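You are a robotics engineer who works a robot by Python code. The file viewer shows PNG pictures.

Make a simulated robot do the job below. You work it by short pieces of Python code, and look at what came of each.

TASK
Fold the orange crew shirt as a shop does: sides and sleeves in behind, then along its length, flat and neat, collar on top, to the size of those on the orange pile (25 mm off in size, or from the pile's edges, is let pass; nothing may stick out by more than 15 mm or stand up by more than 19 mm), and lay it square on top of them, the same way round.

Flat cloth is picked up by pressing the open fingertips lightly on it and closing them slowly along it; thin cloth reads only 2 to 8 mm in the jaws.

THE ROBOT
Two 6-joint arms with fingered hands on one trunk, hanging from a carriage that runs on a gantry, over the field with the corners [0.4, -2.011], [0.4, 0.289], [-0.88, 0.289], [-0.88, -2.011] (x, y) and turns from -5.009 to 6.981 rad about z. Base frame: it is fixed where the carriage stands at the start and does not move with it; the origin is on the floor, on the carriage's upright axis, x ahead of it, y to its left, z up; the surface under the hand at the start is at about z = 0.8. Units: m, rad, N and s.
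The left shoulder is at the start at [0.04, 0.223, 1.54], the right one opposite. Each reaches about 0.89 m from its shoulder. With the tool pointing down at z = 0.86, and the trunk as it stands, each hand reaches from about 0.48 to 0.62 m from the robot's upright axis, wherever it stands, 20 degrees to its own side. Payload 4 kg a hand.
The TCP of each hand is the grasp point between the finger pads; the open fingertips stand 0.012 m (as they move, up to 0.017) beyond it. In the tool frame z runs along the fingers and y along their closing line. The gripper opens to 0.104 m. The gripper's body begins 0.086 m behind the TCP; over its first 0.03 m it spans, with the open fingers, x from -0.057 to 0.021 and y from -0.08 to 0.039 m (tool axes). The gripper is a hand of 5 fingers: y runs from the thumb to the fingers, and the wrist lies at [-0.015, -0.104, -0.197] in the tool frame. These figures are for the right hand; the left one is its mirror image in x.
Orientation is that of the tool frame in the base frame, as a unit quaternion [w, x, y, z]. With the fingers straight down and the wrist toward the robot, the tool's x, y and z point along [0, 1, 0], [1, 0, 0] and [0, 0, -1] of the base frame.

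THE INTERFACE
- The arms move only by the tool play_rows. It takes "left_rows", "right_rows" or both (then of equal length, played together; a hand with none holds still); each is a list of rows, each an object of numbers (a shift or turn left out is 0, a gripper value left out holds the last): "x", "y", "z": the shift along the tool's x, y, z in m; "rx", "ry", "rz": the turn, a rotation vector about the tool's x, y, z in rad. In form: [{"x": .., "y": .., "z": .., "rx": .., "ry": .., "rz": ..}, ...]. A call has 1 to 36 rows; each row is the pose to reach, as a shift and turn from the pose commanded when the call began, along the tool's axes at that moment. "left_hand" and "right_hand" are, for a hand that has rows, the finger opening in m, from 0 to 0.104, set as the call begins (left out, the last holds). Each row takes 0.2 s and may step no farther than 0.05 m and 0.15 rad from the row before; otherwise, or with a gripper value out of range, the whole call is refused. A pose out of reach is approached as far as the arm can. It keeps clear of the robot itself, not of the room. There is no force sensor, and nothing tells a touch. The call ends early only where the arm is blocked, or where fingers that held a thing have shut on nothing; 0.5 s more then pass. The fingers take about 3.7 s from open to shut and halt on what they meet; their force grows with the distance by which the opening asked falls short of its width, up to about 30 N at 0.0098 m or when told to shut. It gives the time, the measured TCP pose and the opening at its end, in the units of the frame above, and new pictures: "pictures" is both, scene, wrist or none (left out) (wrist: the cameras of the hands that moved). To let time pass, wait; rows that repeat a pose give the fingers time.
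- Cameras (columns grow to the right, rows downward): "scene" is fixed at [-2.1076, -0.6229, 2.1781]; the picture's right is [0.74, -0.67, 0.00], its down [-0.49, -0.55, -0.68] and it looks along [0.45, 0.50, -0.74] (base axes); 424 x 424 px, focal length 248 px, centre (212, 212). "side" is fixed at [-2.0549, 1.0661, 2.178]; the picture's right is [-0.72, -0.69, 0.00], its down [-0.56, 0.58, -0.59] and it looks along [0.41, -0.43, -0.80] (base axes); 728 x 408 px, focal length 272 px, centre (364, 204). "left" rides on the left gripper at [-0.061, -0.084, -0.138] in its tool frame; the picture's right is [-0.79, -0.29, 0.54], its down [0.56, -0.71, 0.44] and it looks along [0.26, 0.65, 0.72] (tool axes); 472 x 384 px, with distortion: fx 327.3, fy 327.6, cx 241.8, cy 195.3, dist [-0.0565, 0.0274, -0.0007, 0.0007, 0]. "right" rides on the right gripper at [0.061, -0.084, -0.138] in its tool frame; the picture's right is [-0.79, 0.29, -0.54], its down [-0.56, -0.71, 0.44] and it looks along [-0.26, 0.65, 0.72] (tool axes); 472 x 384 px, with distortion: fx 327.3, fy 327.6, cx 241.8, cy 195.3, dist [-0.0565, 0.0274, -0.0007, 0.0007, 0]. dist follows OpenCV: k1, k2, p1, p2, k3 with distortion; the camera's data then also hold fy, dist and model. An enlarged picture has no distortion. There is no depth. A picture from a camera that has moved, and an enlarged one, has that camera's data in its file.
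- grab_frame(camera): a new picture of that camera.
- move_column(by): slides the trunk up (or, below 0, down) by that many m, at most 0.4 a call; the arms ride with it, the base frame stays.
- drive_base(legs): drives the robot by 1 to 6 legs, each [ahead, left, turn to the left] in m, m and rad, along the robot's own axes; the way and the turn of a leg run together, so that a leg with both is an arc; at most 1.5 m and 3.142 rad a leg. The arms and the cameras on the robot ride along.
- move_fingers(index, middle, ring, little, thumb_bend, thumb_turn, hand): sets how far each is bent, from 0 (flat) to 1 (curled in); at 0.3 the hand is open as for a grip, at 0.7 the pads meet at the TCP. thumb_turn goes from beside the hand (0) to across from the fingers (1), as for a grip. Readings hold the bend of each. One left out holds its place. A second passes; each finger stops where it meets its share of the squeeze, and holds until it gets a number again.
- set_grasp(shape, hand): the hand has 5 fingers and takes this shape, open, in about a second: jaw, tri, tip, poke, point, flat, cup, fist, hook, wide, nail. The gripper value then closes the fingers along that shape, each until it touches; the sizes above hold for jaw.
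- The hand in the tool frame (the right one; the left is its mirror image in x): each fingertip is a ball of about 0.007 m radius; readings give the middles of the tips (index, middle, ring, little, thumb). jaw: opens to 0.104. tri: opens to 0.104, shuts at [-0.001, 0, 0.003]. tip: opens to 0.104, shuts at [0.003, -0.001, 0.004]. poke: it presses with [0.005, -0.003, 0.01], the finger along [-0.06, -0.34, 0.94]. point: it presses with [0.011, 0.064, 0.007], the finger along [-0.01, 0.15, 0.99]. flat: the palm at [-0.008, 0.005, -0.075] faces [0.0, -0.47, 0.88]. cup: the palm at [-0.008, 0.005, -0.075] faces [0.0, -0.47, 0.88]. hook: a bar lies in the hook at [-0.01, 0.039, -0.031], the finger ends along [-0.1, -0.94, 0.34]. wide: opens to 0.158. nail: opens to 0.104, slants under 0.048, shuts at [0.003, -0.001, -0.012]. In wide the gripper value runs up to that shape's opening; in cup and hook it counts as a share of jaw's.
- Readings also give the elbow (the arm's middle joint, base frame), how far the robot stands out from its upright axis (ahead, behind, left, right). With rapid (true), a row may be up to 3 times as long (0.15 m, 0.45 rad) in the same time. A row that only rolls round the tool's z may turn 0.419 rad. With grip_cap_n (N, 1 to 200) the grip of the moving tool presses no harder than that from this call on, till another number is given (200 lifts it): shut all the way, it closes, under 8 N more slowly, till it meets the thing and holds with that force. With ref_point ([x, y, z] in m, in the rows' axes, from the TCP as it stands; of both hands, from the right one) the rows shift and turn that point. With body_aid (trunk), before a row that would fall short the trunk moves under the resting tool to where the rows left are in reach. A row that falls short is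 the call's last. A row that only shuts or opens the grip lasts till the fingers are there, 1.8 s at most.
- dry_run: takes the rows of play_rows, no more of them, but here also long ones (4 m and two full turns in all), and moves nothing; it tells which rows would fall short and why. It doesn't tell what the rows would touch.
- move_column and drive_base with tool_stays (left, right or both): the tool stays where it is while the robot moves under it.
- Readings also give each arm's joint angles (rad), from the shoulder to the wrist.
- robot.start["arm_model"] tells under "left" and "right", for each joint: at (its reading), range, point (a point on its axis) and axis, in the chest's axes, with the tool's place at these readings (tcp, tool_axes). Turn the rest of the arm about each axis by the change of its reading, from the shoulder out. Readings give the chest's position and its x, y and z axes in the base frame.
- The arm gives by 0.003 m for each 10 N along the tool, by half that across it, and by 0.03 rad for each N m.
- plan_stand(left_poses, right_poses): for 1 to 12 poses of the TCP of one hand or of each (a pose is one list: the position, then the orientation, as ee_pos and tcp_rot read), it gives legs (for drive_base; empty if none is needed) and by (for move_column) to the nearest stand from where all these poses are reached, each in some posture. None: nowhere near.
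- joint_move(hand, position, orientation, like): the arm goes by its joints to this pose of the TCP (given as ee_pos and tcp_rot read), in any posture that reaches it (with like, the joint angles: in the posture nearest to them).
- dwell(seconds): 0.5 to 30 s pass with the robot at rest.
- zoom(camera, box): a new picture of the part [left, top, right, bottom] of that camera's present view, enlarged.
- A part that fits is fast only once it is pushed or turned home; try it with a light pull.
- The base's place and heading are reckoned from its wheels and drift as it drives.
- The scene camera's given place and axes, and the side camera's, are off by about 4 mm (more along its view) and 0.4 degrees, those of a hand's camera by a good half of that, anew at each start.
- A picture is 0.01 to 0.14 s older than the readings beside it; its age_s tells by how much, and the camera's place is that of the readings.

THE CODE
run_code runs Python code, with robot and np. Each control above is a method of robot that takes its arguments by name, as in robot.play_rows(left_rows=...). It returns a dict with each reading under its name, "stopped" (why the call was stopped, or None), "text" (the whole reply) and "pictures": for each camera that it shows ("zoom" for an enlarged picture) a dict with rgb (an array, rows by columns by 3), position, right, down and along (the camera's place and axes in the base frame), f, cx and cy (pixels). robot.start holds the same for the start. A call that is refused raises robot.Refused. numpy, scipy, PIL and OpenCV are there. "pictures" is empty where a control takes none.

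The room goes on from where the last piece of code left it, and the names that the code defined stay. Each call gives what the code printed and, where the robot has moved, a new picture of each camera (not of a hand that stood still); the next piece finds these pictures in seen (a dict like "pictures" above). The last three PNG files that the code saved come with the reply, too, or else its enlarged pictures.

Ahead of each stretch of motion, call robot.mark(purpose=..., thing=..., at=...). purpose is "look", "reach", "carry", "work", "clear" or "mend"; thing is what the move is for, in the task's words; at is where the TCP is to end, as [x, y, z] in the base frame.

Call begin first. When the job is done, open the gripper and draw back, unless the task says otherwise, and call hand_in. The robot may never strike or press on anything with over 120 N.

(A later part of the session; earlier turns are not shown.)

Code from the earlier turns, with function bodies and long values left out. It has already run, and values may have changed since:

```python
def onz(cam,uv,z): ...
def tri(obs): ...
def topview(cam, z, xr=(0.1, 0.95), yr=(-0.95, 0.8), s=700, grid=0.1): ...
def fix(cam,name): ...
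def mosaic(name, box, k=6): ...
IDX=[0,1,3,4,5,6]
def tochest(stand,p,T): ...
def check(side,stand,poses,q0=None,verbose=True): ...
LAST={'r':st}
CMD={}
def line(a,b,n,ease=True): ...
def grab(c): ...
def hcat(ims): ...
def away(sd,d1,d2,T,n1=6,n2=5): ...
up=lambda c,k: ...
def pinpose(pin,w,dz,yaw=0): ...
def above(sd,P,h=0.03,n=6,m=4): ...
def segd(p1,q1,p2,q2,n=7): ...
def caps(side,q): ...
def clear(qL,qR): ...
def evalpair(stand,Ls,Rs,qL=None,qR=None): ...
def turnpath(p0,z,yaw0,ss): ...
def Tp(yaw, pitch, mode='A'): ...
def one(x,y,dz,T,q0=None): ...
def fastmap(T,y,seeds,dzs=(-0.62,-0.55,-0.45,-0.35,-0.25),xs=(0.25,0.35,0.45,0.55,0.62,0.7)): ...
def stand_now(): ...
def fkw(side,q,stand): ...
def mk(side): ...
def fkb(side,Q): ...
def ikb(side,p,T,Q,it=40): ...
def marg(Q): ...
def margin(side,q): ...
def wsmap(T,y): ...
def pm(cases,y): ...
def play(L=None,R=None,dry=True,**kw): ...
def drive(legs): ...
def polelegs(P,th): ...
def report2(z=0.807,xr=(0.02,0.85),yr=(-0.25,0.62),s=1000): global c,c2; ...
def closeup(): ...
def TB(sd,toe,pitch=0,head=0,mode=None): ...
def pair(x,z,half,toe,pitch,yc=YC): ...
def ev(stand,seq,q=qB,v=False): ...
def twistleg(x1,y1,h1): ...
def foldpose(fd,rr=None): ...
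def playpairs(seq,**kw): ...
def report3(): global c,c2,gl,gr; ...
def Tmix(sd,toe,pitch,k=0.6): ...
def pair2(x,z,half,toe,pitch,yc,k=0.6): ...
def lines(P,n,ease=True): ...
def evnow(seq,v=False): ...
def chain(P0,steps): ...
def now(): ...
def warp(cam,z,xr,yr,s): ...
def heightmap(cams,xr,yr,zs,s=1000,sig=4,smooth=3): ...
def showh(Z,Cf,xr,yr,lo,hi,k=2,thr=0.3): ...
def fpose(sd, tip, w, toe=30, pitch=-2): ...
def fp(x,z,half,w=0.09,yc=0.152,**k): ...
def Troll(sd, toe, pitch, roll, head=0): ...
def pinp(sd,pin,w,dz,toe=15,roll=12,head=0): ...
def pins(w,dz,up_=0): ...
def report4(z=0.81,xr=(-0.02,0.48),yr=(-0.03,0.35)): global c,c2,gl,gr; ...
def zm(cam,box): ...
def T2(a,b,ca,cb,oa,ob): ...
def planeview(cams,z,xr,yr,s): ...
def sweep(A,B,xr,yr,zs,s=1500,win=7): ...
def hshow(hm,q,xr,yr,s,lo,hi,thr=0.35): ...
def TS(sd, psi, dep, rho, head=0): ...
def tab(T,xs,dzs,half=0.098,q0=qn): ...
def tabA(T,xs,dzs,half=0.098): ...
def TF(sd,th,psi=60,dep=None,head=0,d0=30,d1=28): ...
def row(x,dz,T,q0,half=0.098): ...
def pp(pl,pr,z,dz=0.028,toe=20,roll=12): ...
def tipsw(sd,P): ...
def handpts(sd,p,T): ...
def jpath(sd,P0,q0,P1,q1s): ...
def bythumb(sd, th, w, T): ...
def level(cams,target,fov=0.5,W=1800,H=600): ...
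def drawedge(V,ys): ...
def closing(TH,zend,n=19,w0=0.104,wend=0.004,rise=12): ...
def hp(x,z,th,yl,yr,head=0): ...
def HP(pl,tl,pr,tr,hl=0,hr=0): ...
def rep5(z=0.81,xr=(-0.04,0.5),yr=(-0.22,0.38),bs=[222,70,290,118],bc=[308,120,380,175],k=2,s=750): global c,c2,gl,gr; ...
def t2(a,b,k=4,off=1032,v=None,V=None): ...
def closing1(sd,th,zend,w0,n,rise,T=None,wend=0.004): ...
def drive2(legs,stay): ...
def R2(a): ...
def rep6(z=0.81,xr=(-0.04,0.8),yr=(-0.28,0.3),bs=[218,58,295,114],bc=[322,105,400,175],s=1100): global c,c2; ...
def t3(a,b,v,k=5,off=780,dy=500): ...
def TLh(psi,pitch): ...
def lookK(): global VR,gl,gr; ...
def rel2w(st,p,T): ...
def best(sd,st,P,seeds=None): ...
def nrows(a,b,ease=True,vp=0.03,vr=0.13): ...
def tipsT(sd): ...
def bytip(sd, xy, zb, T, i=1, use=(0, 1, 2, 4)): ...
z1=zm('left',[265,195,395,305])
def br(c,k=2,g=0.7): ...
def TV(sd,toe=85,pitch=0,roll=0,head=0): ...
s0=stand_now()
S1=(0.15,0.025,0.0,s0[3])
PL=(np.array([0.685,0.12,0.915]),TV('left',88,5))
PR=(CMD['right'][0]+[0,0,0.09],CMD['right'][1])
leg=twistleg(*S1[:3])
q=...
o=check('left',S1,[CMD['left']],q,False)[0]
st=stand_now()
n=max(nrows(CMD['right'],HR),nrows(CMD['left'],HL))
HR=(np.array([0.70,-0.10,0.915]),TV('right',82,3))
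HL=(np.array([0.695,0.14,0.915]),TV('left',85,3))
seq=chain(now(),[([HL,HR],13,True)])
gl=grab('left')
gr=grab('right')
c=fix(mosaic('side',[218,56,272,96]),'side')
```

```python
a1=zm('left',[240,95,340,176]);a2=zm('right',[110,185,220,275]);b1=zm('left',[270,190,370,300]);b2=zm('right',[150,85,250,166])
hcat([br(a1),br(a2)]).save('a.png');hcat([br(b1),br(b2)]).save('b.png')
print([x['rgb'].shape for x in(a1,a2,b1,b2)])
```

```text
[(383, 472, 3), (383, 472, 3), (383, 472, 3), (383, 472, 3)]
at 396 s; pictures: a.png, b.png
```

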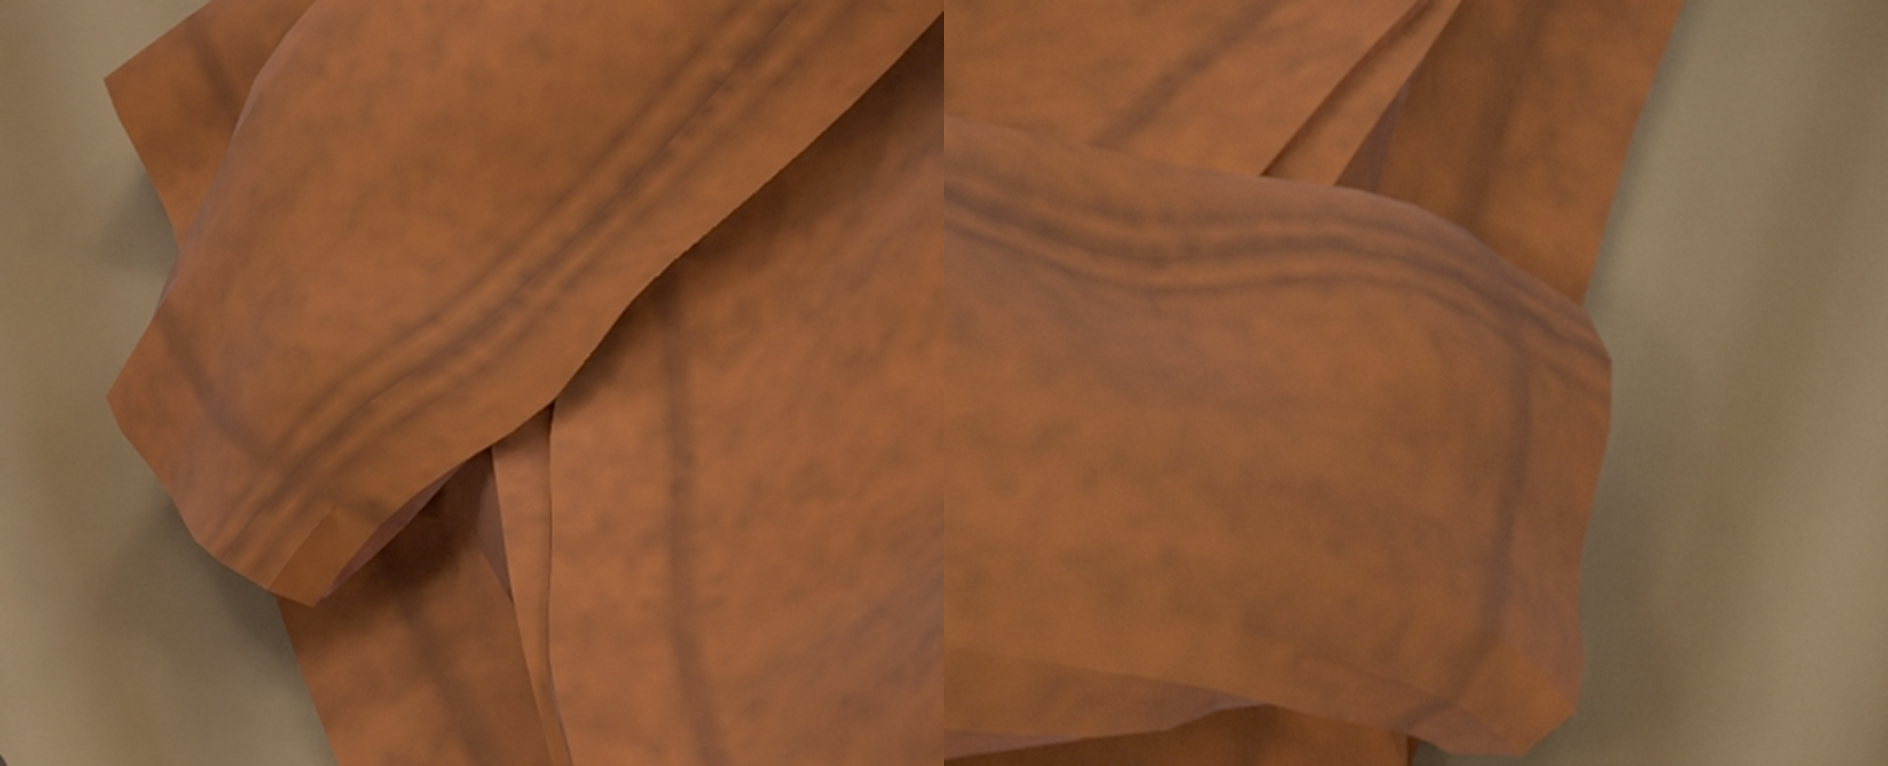

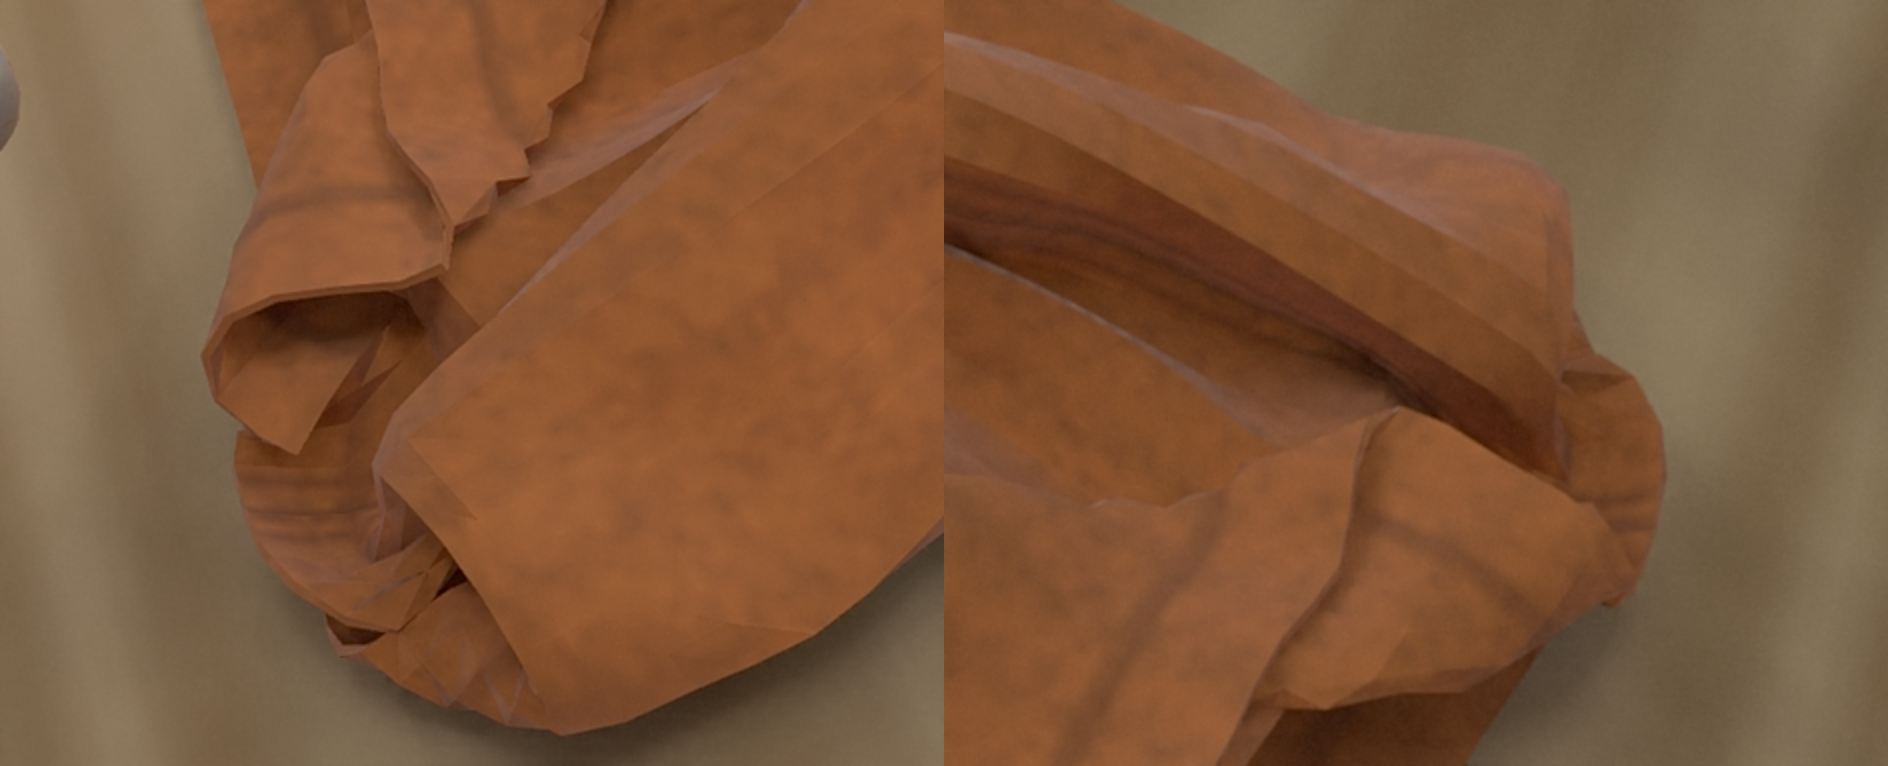

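```python
def T2(ca,ua,cb,ub,k=2):
    p,e=tri([(ca,np.array(ua)/k),(cb,np.array(ub)/k)]);return p.round(4),np.round(e,4)
print('R seam hem',T2(a1,(215,552),a2,(667,378)))
print('R seam stitch',T2(a1,(280,470),a2,(576,320)))
print('R roll top',T2(a1,(107,397),a2,(635,700)))
print('L seam hem',T2(b1,(238,490),b2,(716,512)))
print('L tube top',T2(b1,(378,470),b2,(621,200)))
print('L tube top2',T2(b1,(378,470),b2,(615,380)))
print('pleat tip',T2(b1,(447,265),b2,(451,408)))
print('loop top',T2(b1,(205,358),b2,(650,505)))
print('ear',T2(a1,(105,78),gr,(1226-944,690)))
for u in[(378,470),(560,735),(810,635),(720,90),(940,520)]:print(u,[onz(b1,np.array(u)/2,z).round(3) for z in(0.81,0.825)])
print(tipsT('left'),tipsT('right'))
```

```text
R seam hem (array([ 0.6985, -0.033 ,  0.8191]), array([0.0019, 0.0019]))
R seam stitch (array([ 0.6868, -0.034 ,  0.8232]), array([0.0017, 0.0017]))
R roll top (array([ 0.7046, -0.0669,  0.8197]), array([0.0019, 0.0019]))
L seam hem (array([0.7098, 0.0954, 0.8199]), array([0.0016, 0.0016]))
L tube top (array([0.6845, 0.112 , 0.839 ]), array([0.0012, 0.0012]))
L tube top2 (array([0.6921, 0.1028, 0.8228]), array([0.0017, 0.0017]))
pleat tip (array([0.6754, 0.0833, 0.8228]), array([0.0014, 0.0014]))
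loop top (array([0.7026, 0.0825, 0.8274]), array([0.0016, 0.0016]))
ear (array([ 0.6917, -0.1292,  0.8159]), array([0.002, 0.002]))
(378, 470) [array([0.694, 0.096, 0.81 ]), array([0.69 , 0.104, 0.825])]
(560, 735) [array([0.685, 0.134, 0.81 ]), array([0.682, 0.14 , 0.825])]
(810, 635) [array([0.657, 0.135, 0.81 ]), array([0.655, 0.141, 0.825])]
(720, 90) [array([0.638, 0.072, 0.81 ]), array([0.637, 0.081, 0.825])]
(940, 520) [array([0.64 , 0.129, 0.81 ]), array([0.639, 0.136, 0.825])]
[[-0.0089  0.0336  0.0042]
 [ 0.0099  0.0346  0.0043]
 [ 0.0288  0.0354  0.0006]
 [ 0.0515  0.0341 -0.013 ]
 [-0.0002 -0.0355  0.0033]] [[ 0.008   0.0315  0.0031]
 [-0.0105  0.032   0.0037]
 [-0.0286  0.0337  0.0005]
 [-0.0498  0.0324 -0.0121]
 [ 0.0001 -0.0323  0.0028]]
at 396 s; pictures: none, as the robot has not moved
```

```python
TR=TV('right',84,1)
GR=(np.array([0.689,-0.034,0.8205]),TR)
robot.mark(purpose='mend',thing='orange crew shirt, right hem corner',at=[0.689,-0.034,0.8205])
R_=line(CMD['right'],(GR[0]+[0,0,0.035],TR),5)+line((GR[0]+[0,0,0.035],TR),GR,3)
o=check('right',stand_now(),R_,LAST['r']['right_joint angles'],False);print(max(x[0] for x in o),min(x[1] for x in o),min(x[2] for x in o))
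r=play(R=R_,rh=0.04)
g0=grab('right')
r=play(R=[GR]*8,rh=0.0,grip_cap_n=20)
U=(np.array([0.68,-0.075,0.865]),TR)
r=play(R=line(GR,(GR[0]+[0,-0.005,0.02],TR),2,False)+line((GR[0]+[0,-0.005,0.02],TR),U,3))
gl=grab('left');gr=grab('right');c=fix(mosaic('side',[218,56,272,96]),'side')
hcat([br(gl),br(gr)]).save('a.png');hcat([br(g0),up(c,3)]).save('b.png')
```

```text
5.4371585908746675e-06 0.04564150804616546 0.08645609388435259
t 398.4 stopped None chest [0.1512, 0.0263, 1.3758] base [0.1505, 0.0258, 0.001]
  left [0.6952 0.1402 0.9154] dev [0.2 0.2 0.4] rot [0.002 0.    0.001] w 0.0536 bend [0.49, 0.49, 0.49, 0.49, 0.5, 1.0] tipz [0.9059 0.9058 0.9096 0.9231 0.9033]
  right [ 0.6888 -0.0343  0.8202] dev [-0.2 -0.3 -0.3] rot [-0.003 -0.001 -0.001] w 0.0393 bend [0.55, 0.55, 0.54, 0.55, 0.55, 1.0] tipz [0.8094 0.8093 0.8143 0.8257 0.8096]
t 402.2 stopped None chest [0.1511, 0.0263, 1.3758] base [0.1505, 0.0258, 0.001]
  left [0.6952 0.1402 0.9154] dev [0.2 0.2 0.4] rot [0.002 0.    0.001] w 0.0536 bend [0.49, 0.49, 0.49, 0.49, 0.5, 1.0] tipz [0.9059 0.9058 0.9096 0.9231 0.9033]
  right [ 0.6887 -0.0342  0.8203] dev [-0.3 -0.2 -0.2] rot [-0.003 -0.001 -0.001] w 0.0 bend [0.7, 0.71, 0.72, 0.72, 0.7, 1.0] tipz [0.8102 0.809  0.814  0.8254 0.81  ]
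t 403.8 stopped None chest [0.1511, 0.0264, 1.3758] base [0.1505, 0.0259, 0.001]
  left [0.6952 0.1404 0.9154] dev [0.2 0.4 0.4] rot [0.002 0.    0.001] w 0.0536 bend [0.49, 0.49, 0.49, 0.49, 0.5, 1.0] tipz [0.9059 0.9058 0.9096 0.9231 0.9033]
  right [ 0.6796 -0.0748  0.8649] dev [-0.4  0.2 -0.1] rot [-0.003 -0.001 -0.001] w 0.0 bend [0.7, 0.71, 0.71, 0.71, 0.7, 1.0] tipz [0.8538 0.8539 0.8579 0.8696 0.8552]
at 405 s; pictures: scene, right, side, a.png, b.png
```

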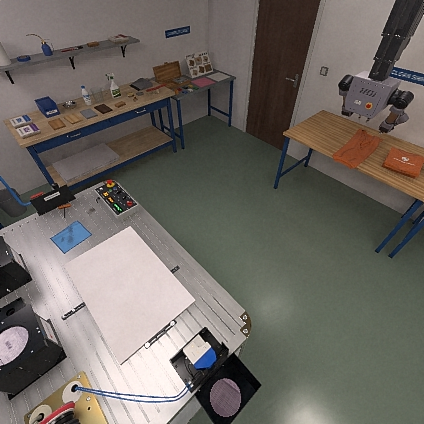

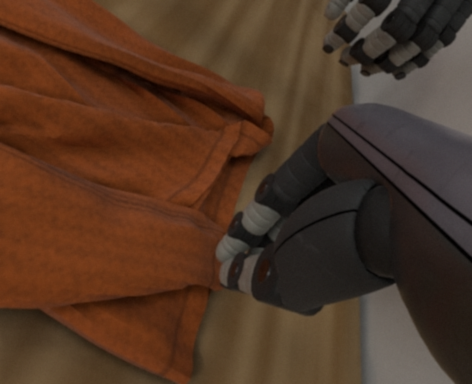

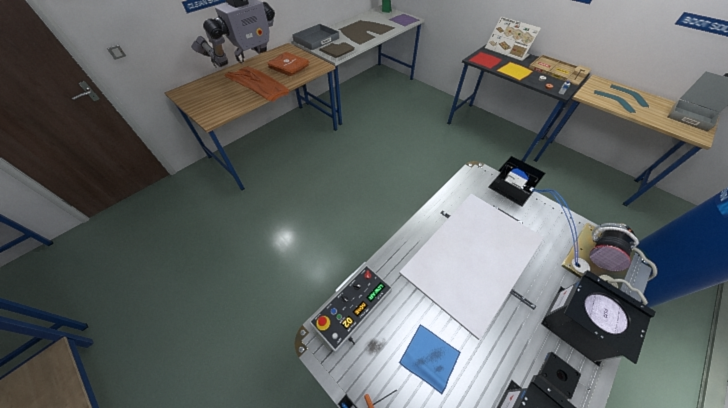

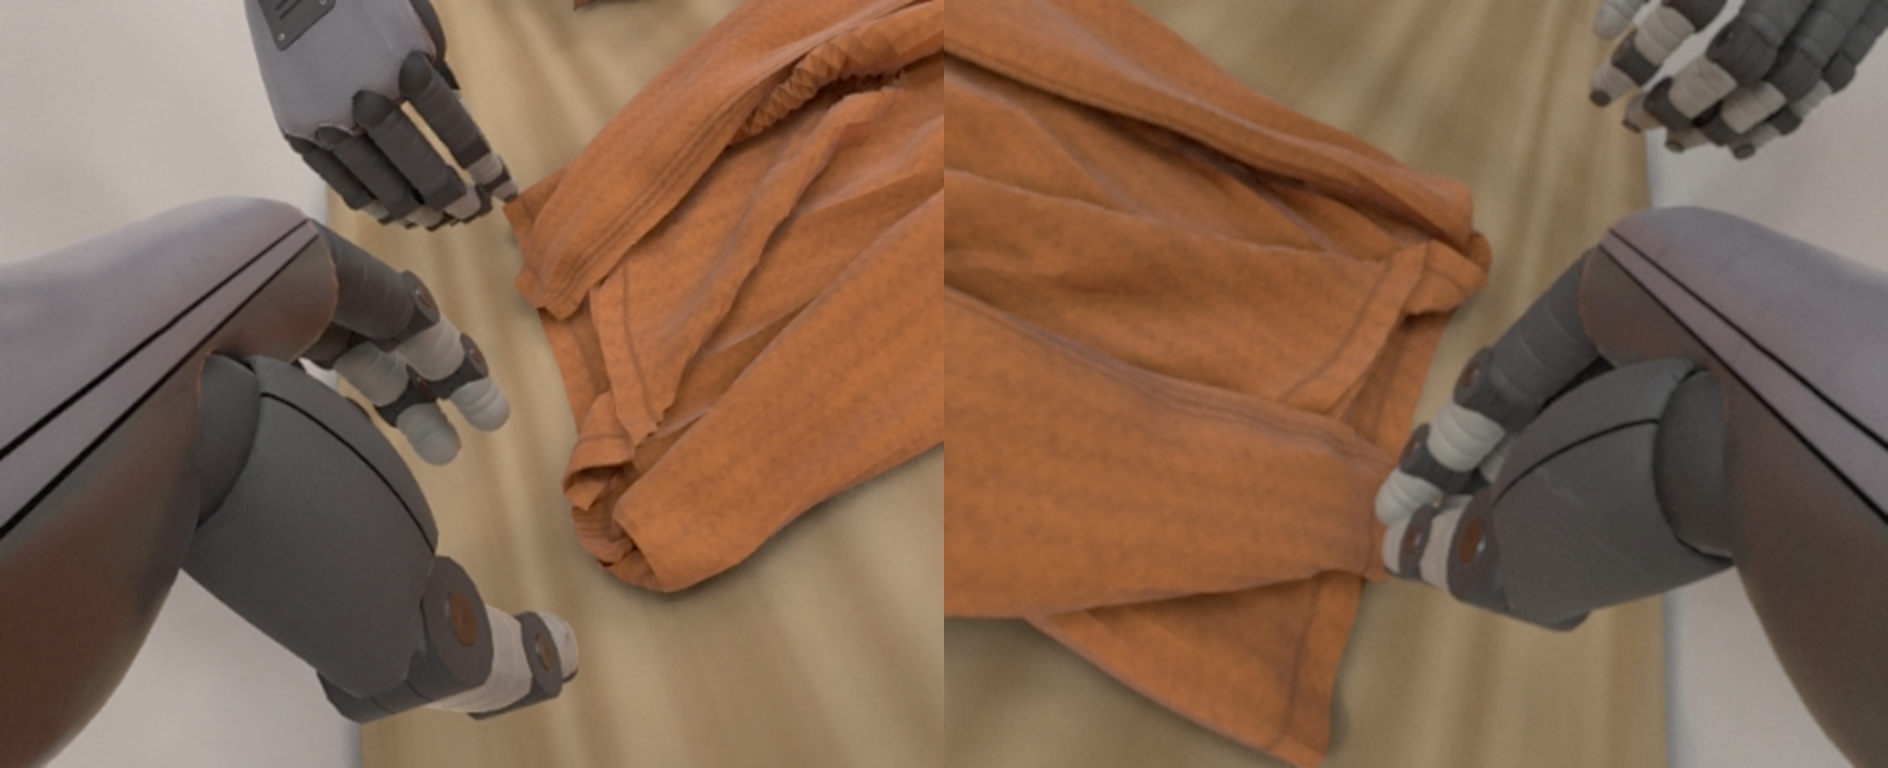

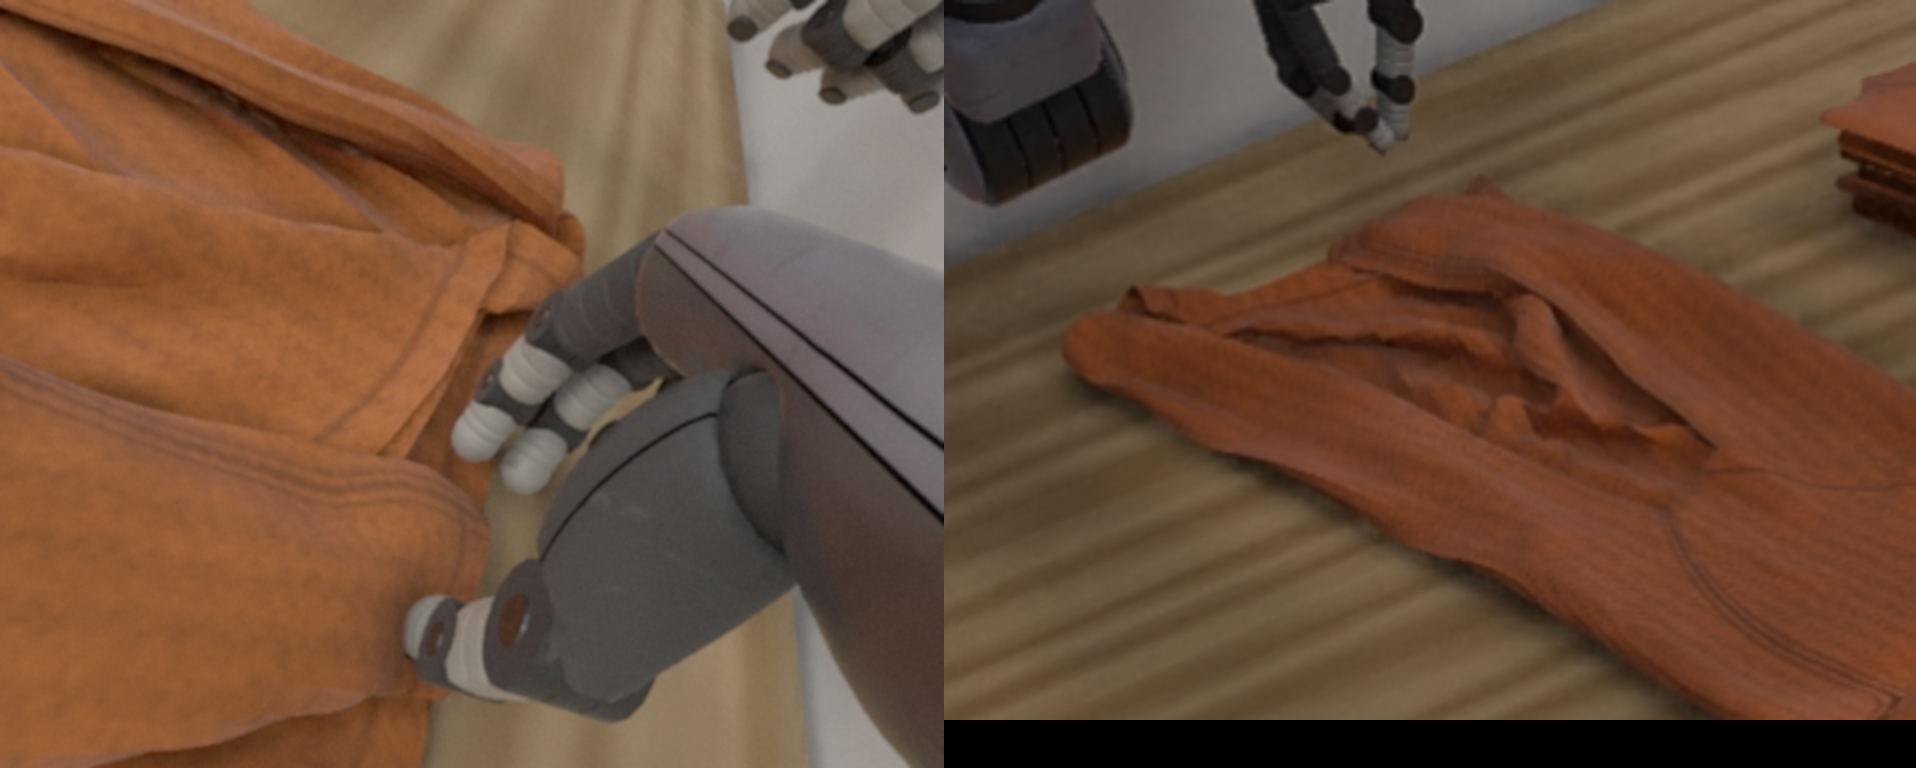

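```python
a1=zm('left',[240,95,340,176]);a2=zm('right',[130,185,250,300])
hcat([br(a1),br(a2)]).save('a.png')
hcat([topview(g,0.815,(0.62,0.74),(-0.14,0.02),5000,0.02) for g in(a1,a2)]).save('b.png')
```

```text
at 405 s; pictures: a.png, b.png
```

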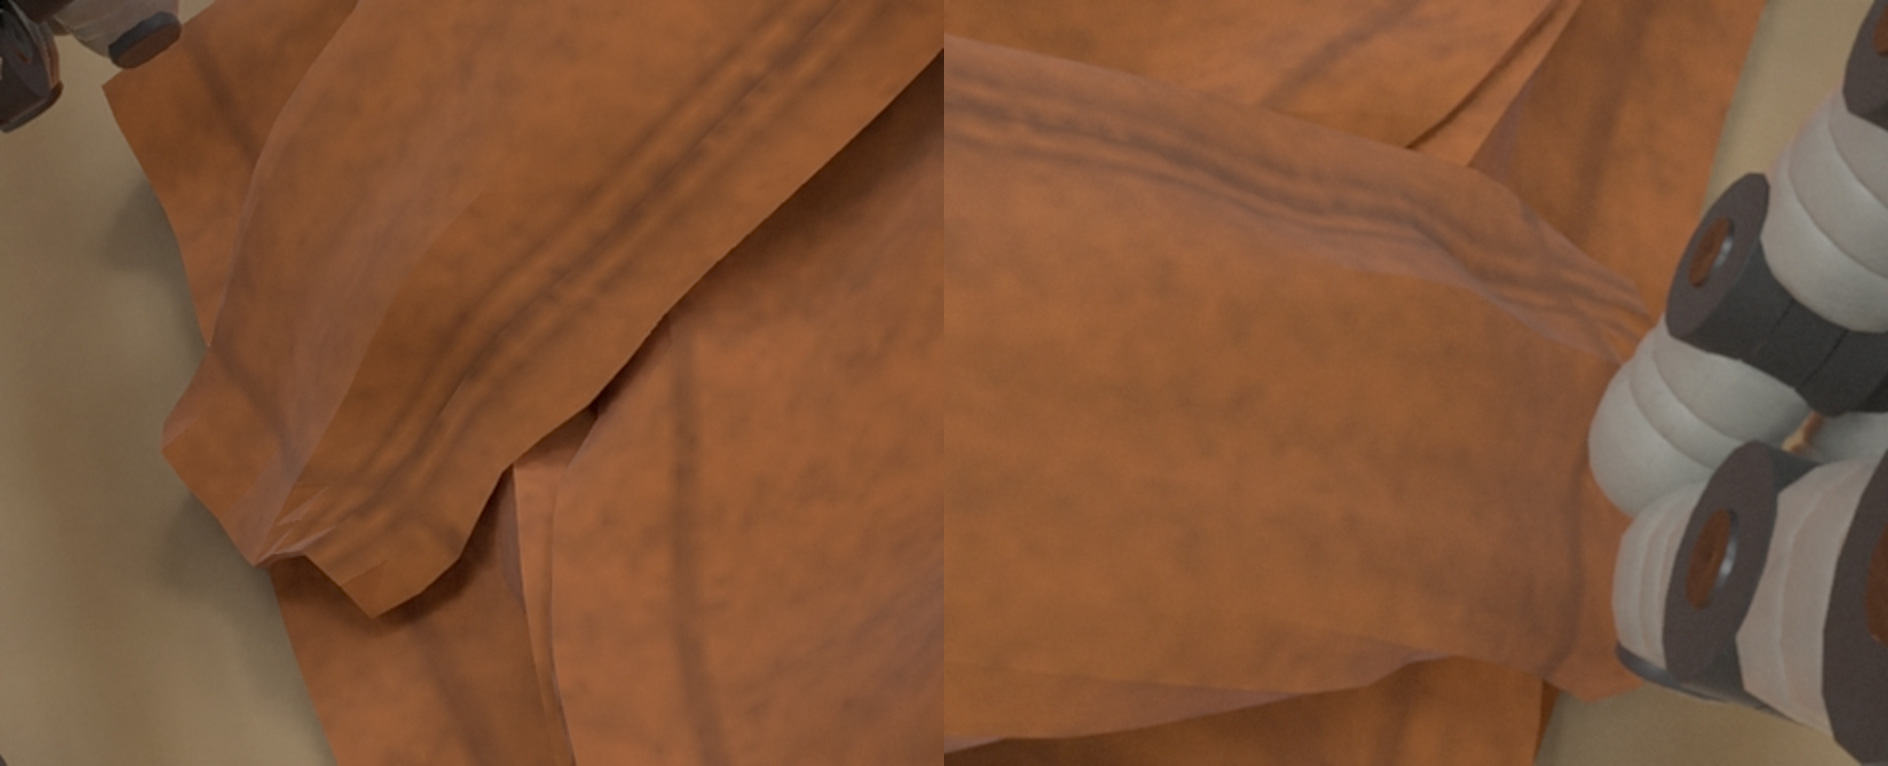

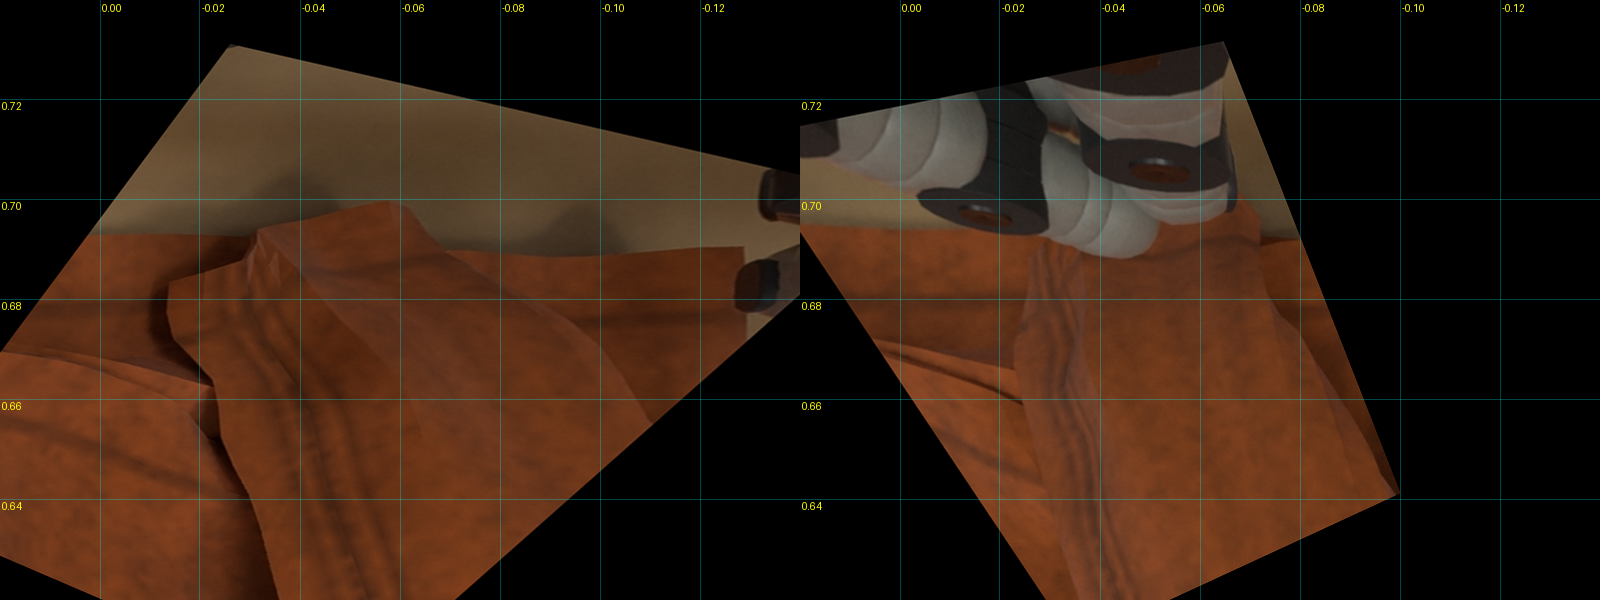

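```python
TR=TV('right',84,0)
GR=(np.array([0.679,-0.034,0.815]),TR)
robot.mark(purpose='mend',thing='orange crew shirt, right hem corner',at=GR[0].tolist())
R_=line(CMD['right'],(GR[0]+[0,0,0.035],TR),6)+line((GR[0]+[0,0,0.035],TR),GR,4)
r=play(R=R_,rh=0.044)
g0=grab('right')
r=play(R=[GR]*8,rh=0.0,grip_cap_n=20)
g1=grab('right')
U=(np.array([0.672,-0.07,0.858]),TR)
r=play(R=line(GR,(GR[0]+[0,-0.005,0.018],TR),2,False)+line((GR[0]+[0,-0.005,0.018],TR),U,3))
gl=grab('left');gr=grab('right')
hcat([br(gl),br(gr)]).save('a.png');hcat([br(g0),br(g1)]).save('b.png')
```

```text
t 407.2 stopped None chest [0.1513, 0.0263, 1.3759] base [0.1505, 0.0258, 0.001]
  left [0.6955 0.1401 0.9155] dev [0.5 0.1 0.5] rot [0.002 0.    0.001] w 0.0536 bend [0.49, 0.49, 0.49, 0.49, 0.5, 1.0] tipz [0.906  0.9059 0.9097 0.9232 0.9034]
  right [ 0.6796 -0.0338  0.8164] dev [0.6 0.2 1.4] rot [-0.    -0.004 -0.001] w 0.0437 bend [0.53, 0.53, 0.53, 0.53, 0.54, 1.0] tipz [0.8053 0.8056 0.8098 0.8215 0.8064]
t 411.0 stopped None chest [0.1513, 0.0262, 1.3758] base [0.1505, 0.0258, 0.001]
  left [0.6954 0.14   0.9155] dev [0.4 0.  0.5] rot [0.002 0.    0.001] w 0.0536 bend [0.49, 0.49, 0.49, 0.49, 0.5, 1.0] tipz [0.906  0.9059 0.9097 0.9232 0.9034]
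  right [ 0.6797 -0.034   0.8166] dev [0.7 0.  1.6] rot [ 0.002 -0.004 -0.001] w 0.0 bend [0.7, 0.7, 0.72, 0.72, 0.7, 1.0] tipz [0.8054 0.8047 0.8101 0.8211 0.8047]
t 412.5 stopped None chest [0.1512, 0.0264, 1.3758] base [0.1505, 0.0258, 0.001]
  left [0.6953 0.1404 0.9155] dev [0.3 0.4 0.5] rot [0.002 0.    0.001] w 0.0536 bend [0.49, 0.49, 0.49, 0.49, 0.5, 1.0] tipz [0.906  0.9059 0.9097 0.9232 0.9034]
  right [ 0.6721 -0.0698  0.8577] dev [ 0.1  0.2 -0.3] rot [ 0.002 -0.004 -0.001] w 0.0 bend [0.7, 0.7, 0.72, 0.72, 0.7, 1.0] tipz [0.8465 0.845  0.8512 0.8622 0.8458]
at 413 s; pictures: scene, right, side, a.png, b.png
```

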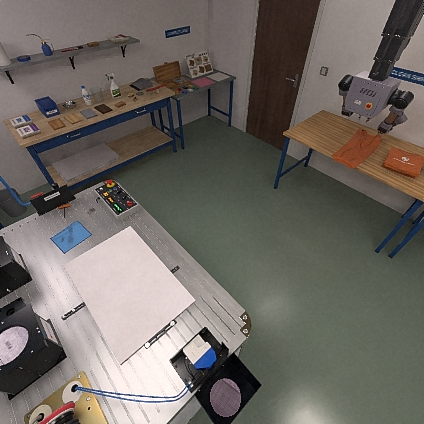

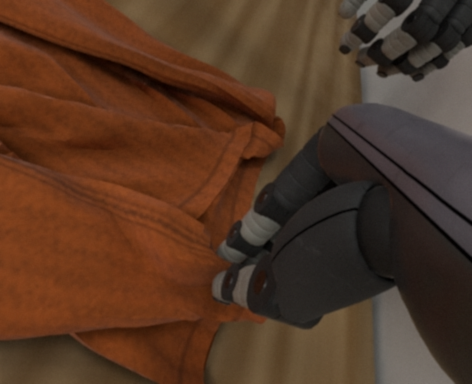

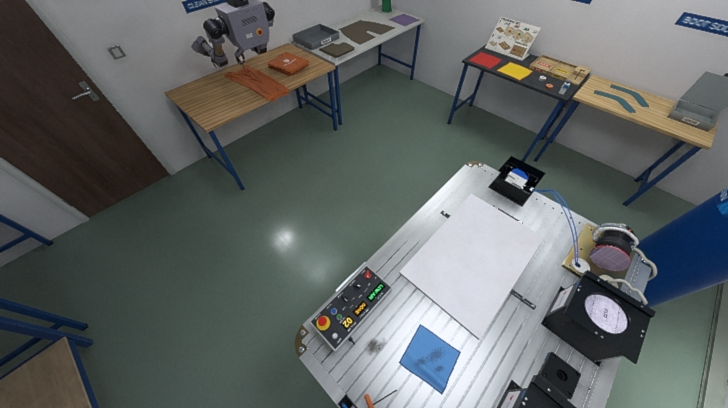

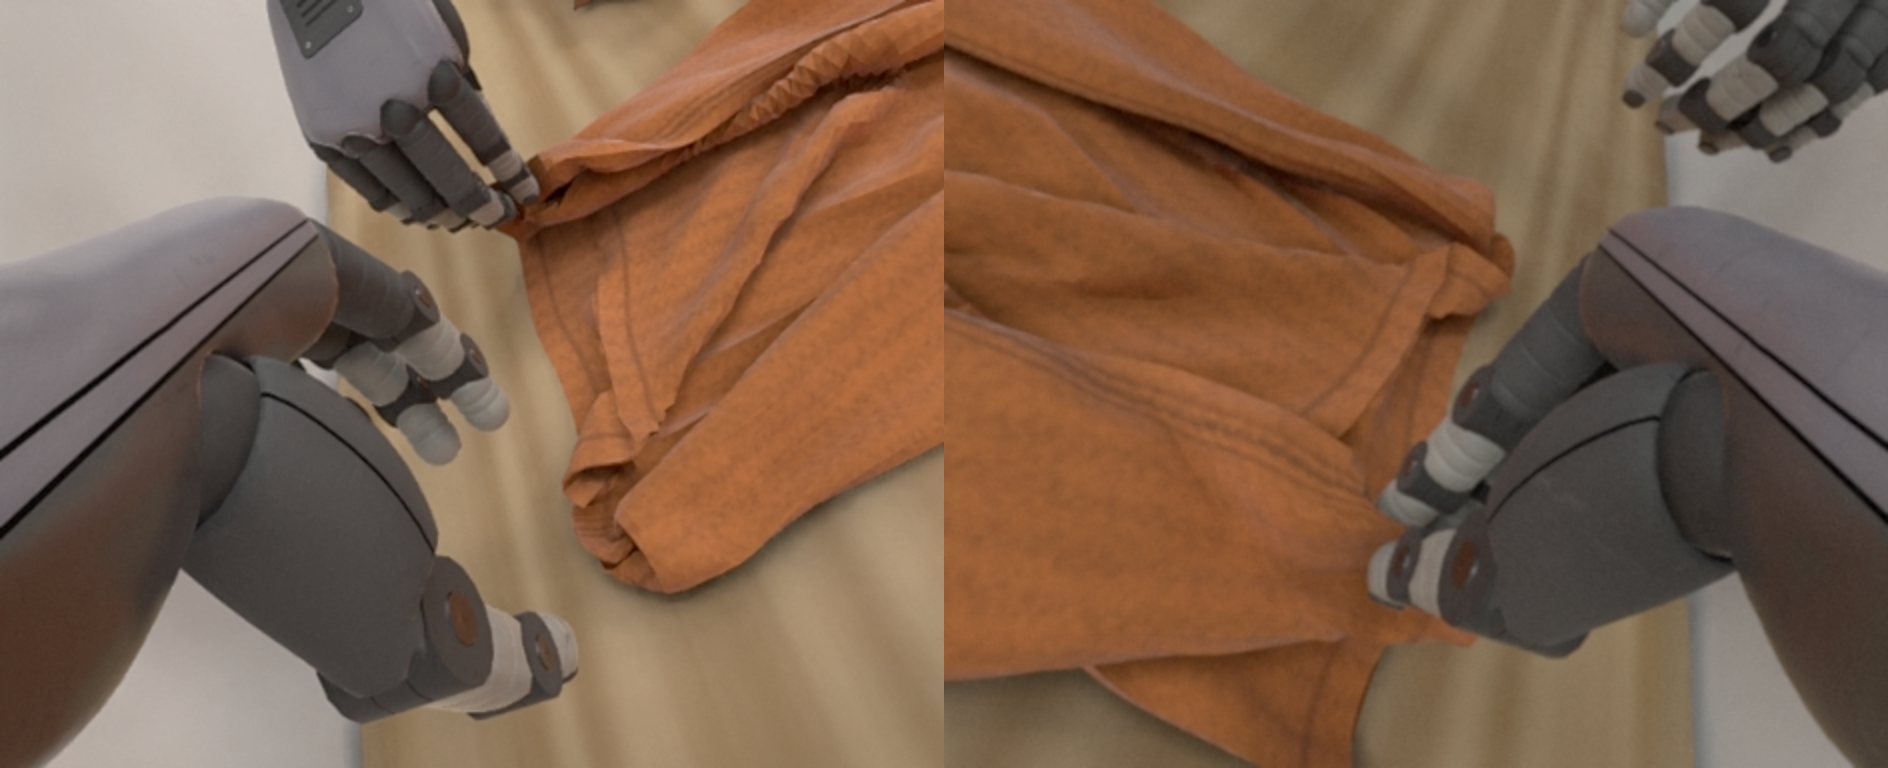

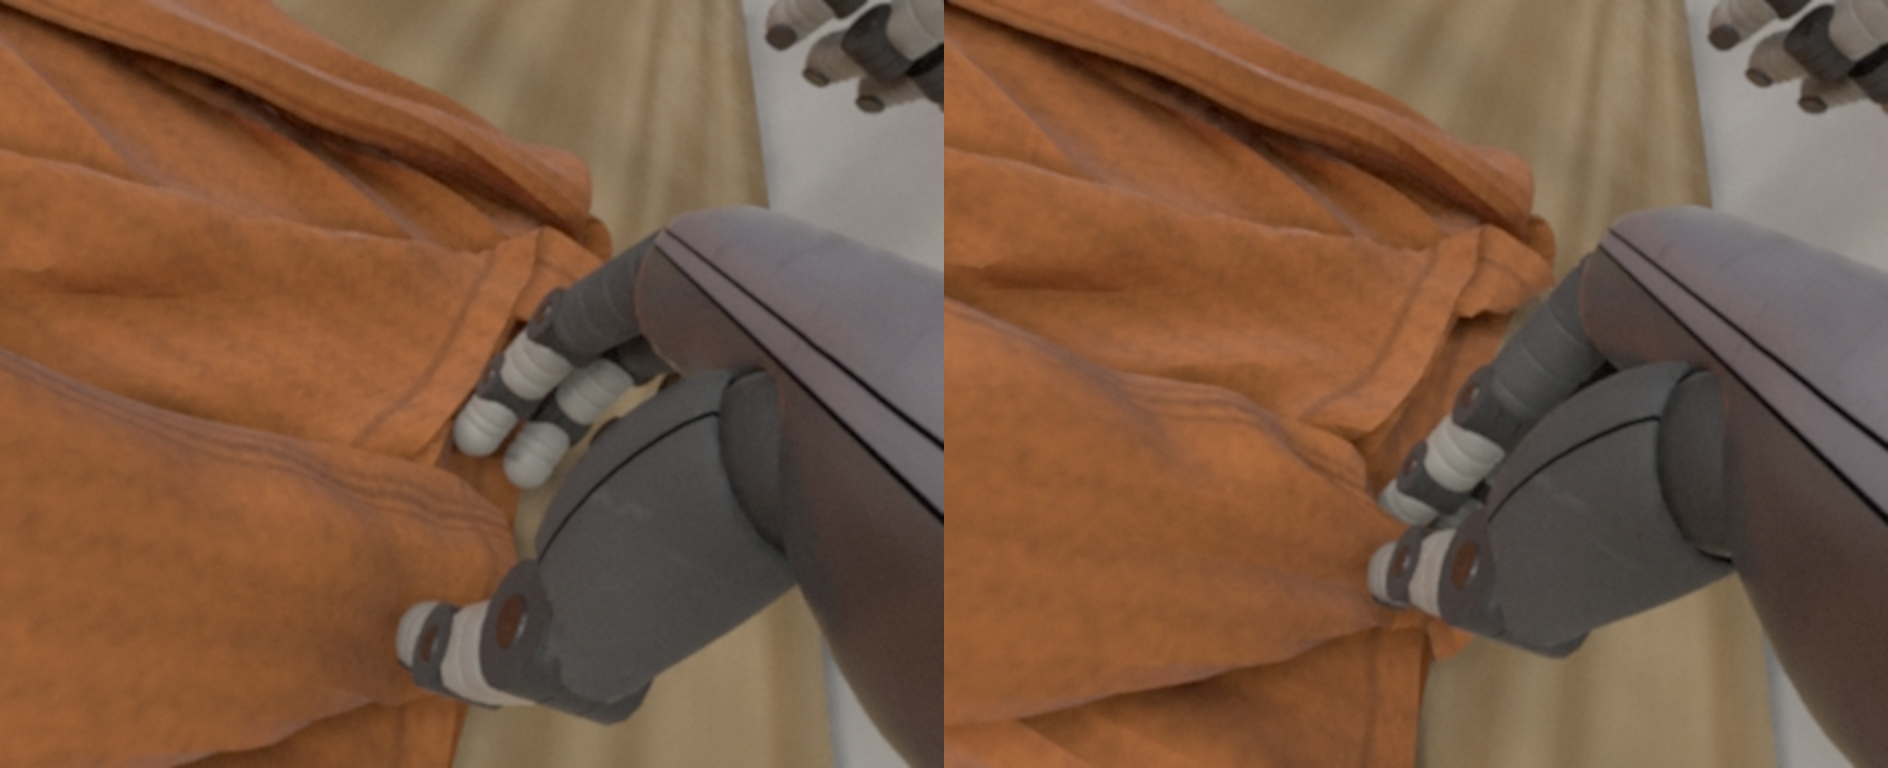

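```python
robot.mark(purpose='mend',thing='orange crew shirt, right hem corner',at=[0.655,-0.165,0.875])
U2=(np.array([0.655,-0.165,0.875]),TR)
r=play(R=line(CMD['right'],U2,6))
gl=grab('left');gr=grab('right');c=fix(mosaic('side',[222,52,276,92]),'side');a1=zm('left',[220,30,370,152])
hcat([br(a1),br(gr)]).save('a.png');hcat([br(gl),up(c,3)]).save('b.png')
```

```text
t 414.3 stopped None chest [0.1512, 0.0264, 1.3758] base [0.1505, 0.0259, 0.001]
  left [0.6952 0.1404 0.9154] dev [0.2 0.4 0.4] rot [0.002 0.    0.001] w 0.0536 bend [0.49, 0.49, 0.49, 0.49, 0.5, 1.0] tipz [0.9059 0.9058 0.9096 0.9231 0.9033]
  right [ 0.6549 -0.1648  0.8749] dev [-0.1  0.2 -0.1] rot [ 0.004 -0.002 -0.001] w 0.0 bend [0.7, 0.7, 0.72, 0.72, 0.7, 1.0] tipz [0.8637 0.8622 0.8683 0.8793 0.863 ]
at 414 s; pictures: scene, right, side, a.png, b.png
```

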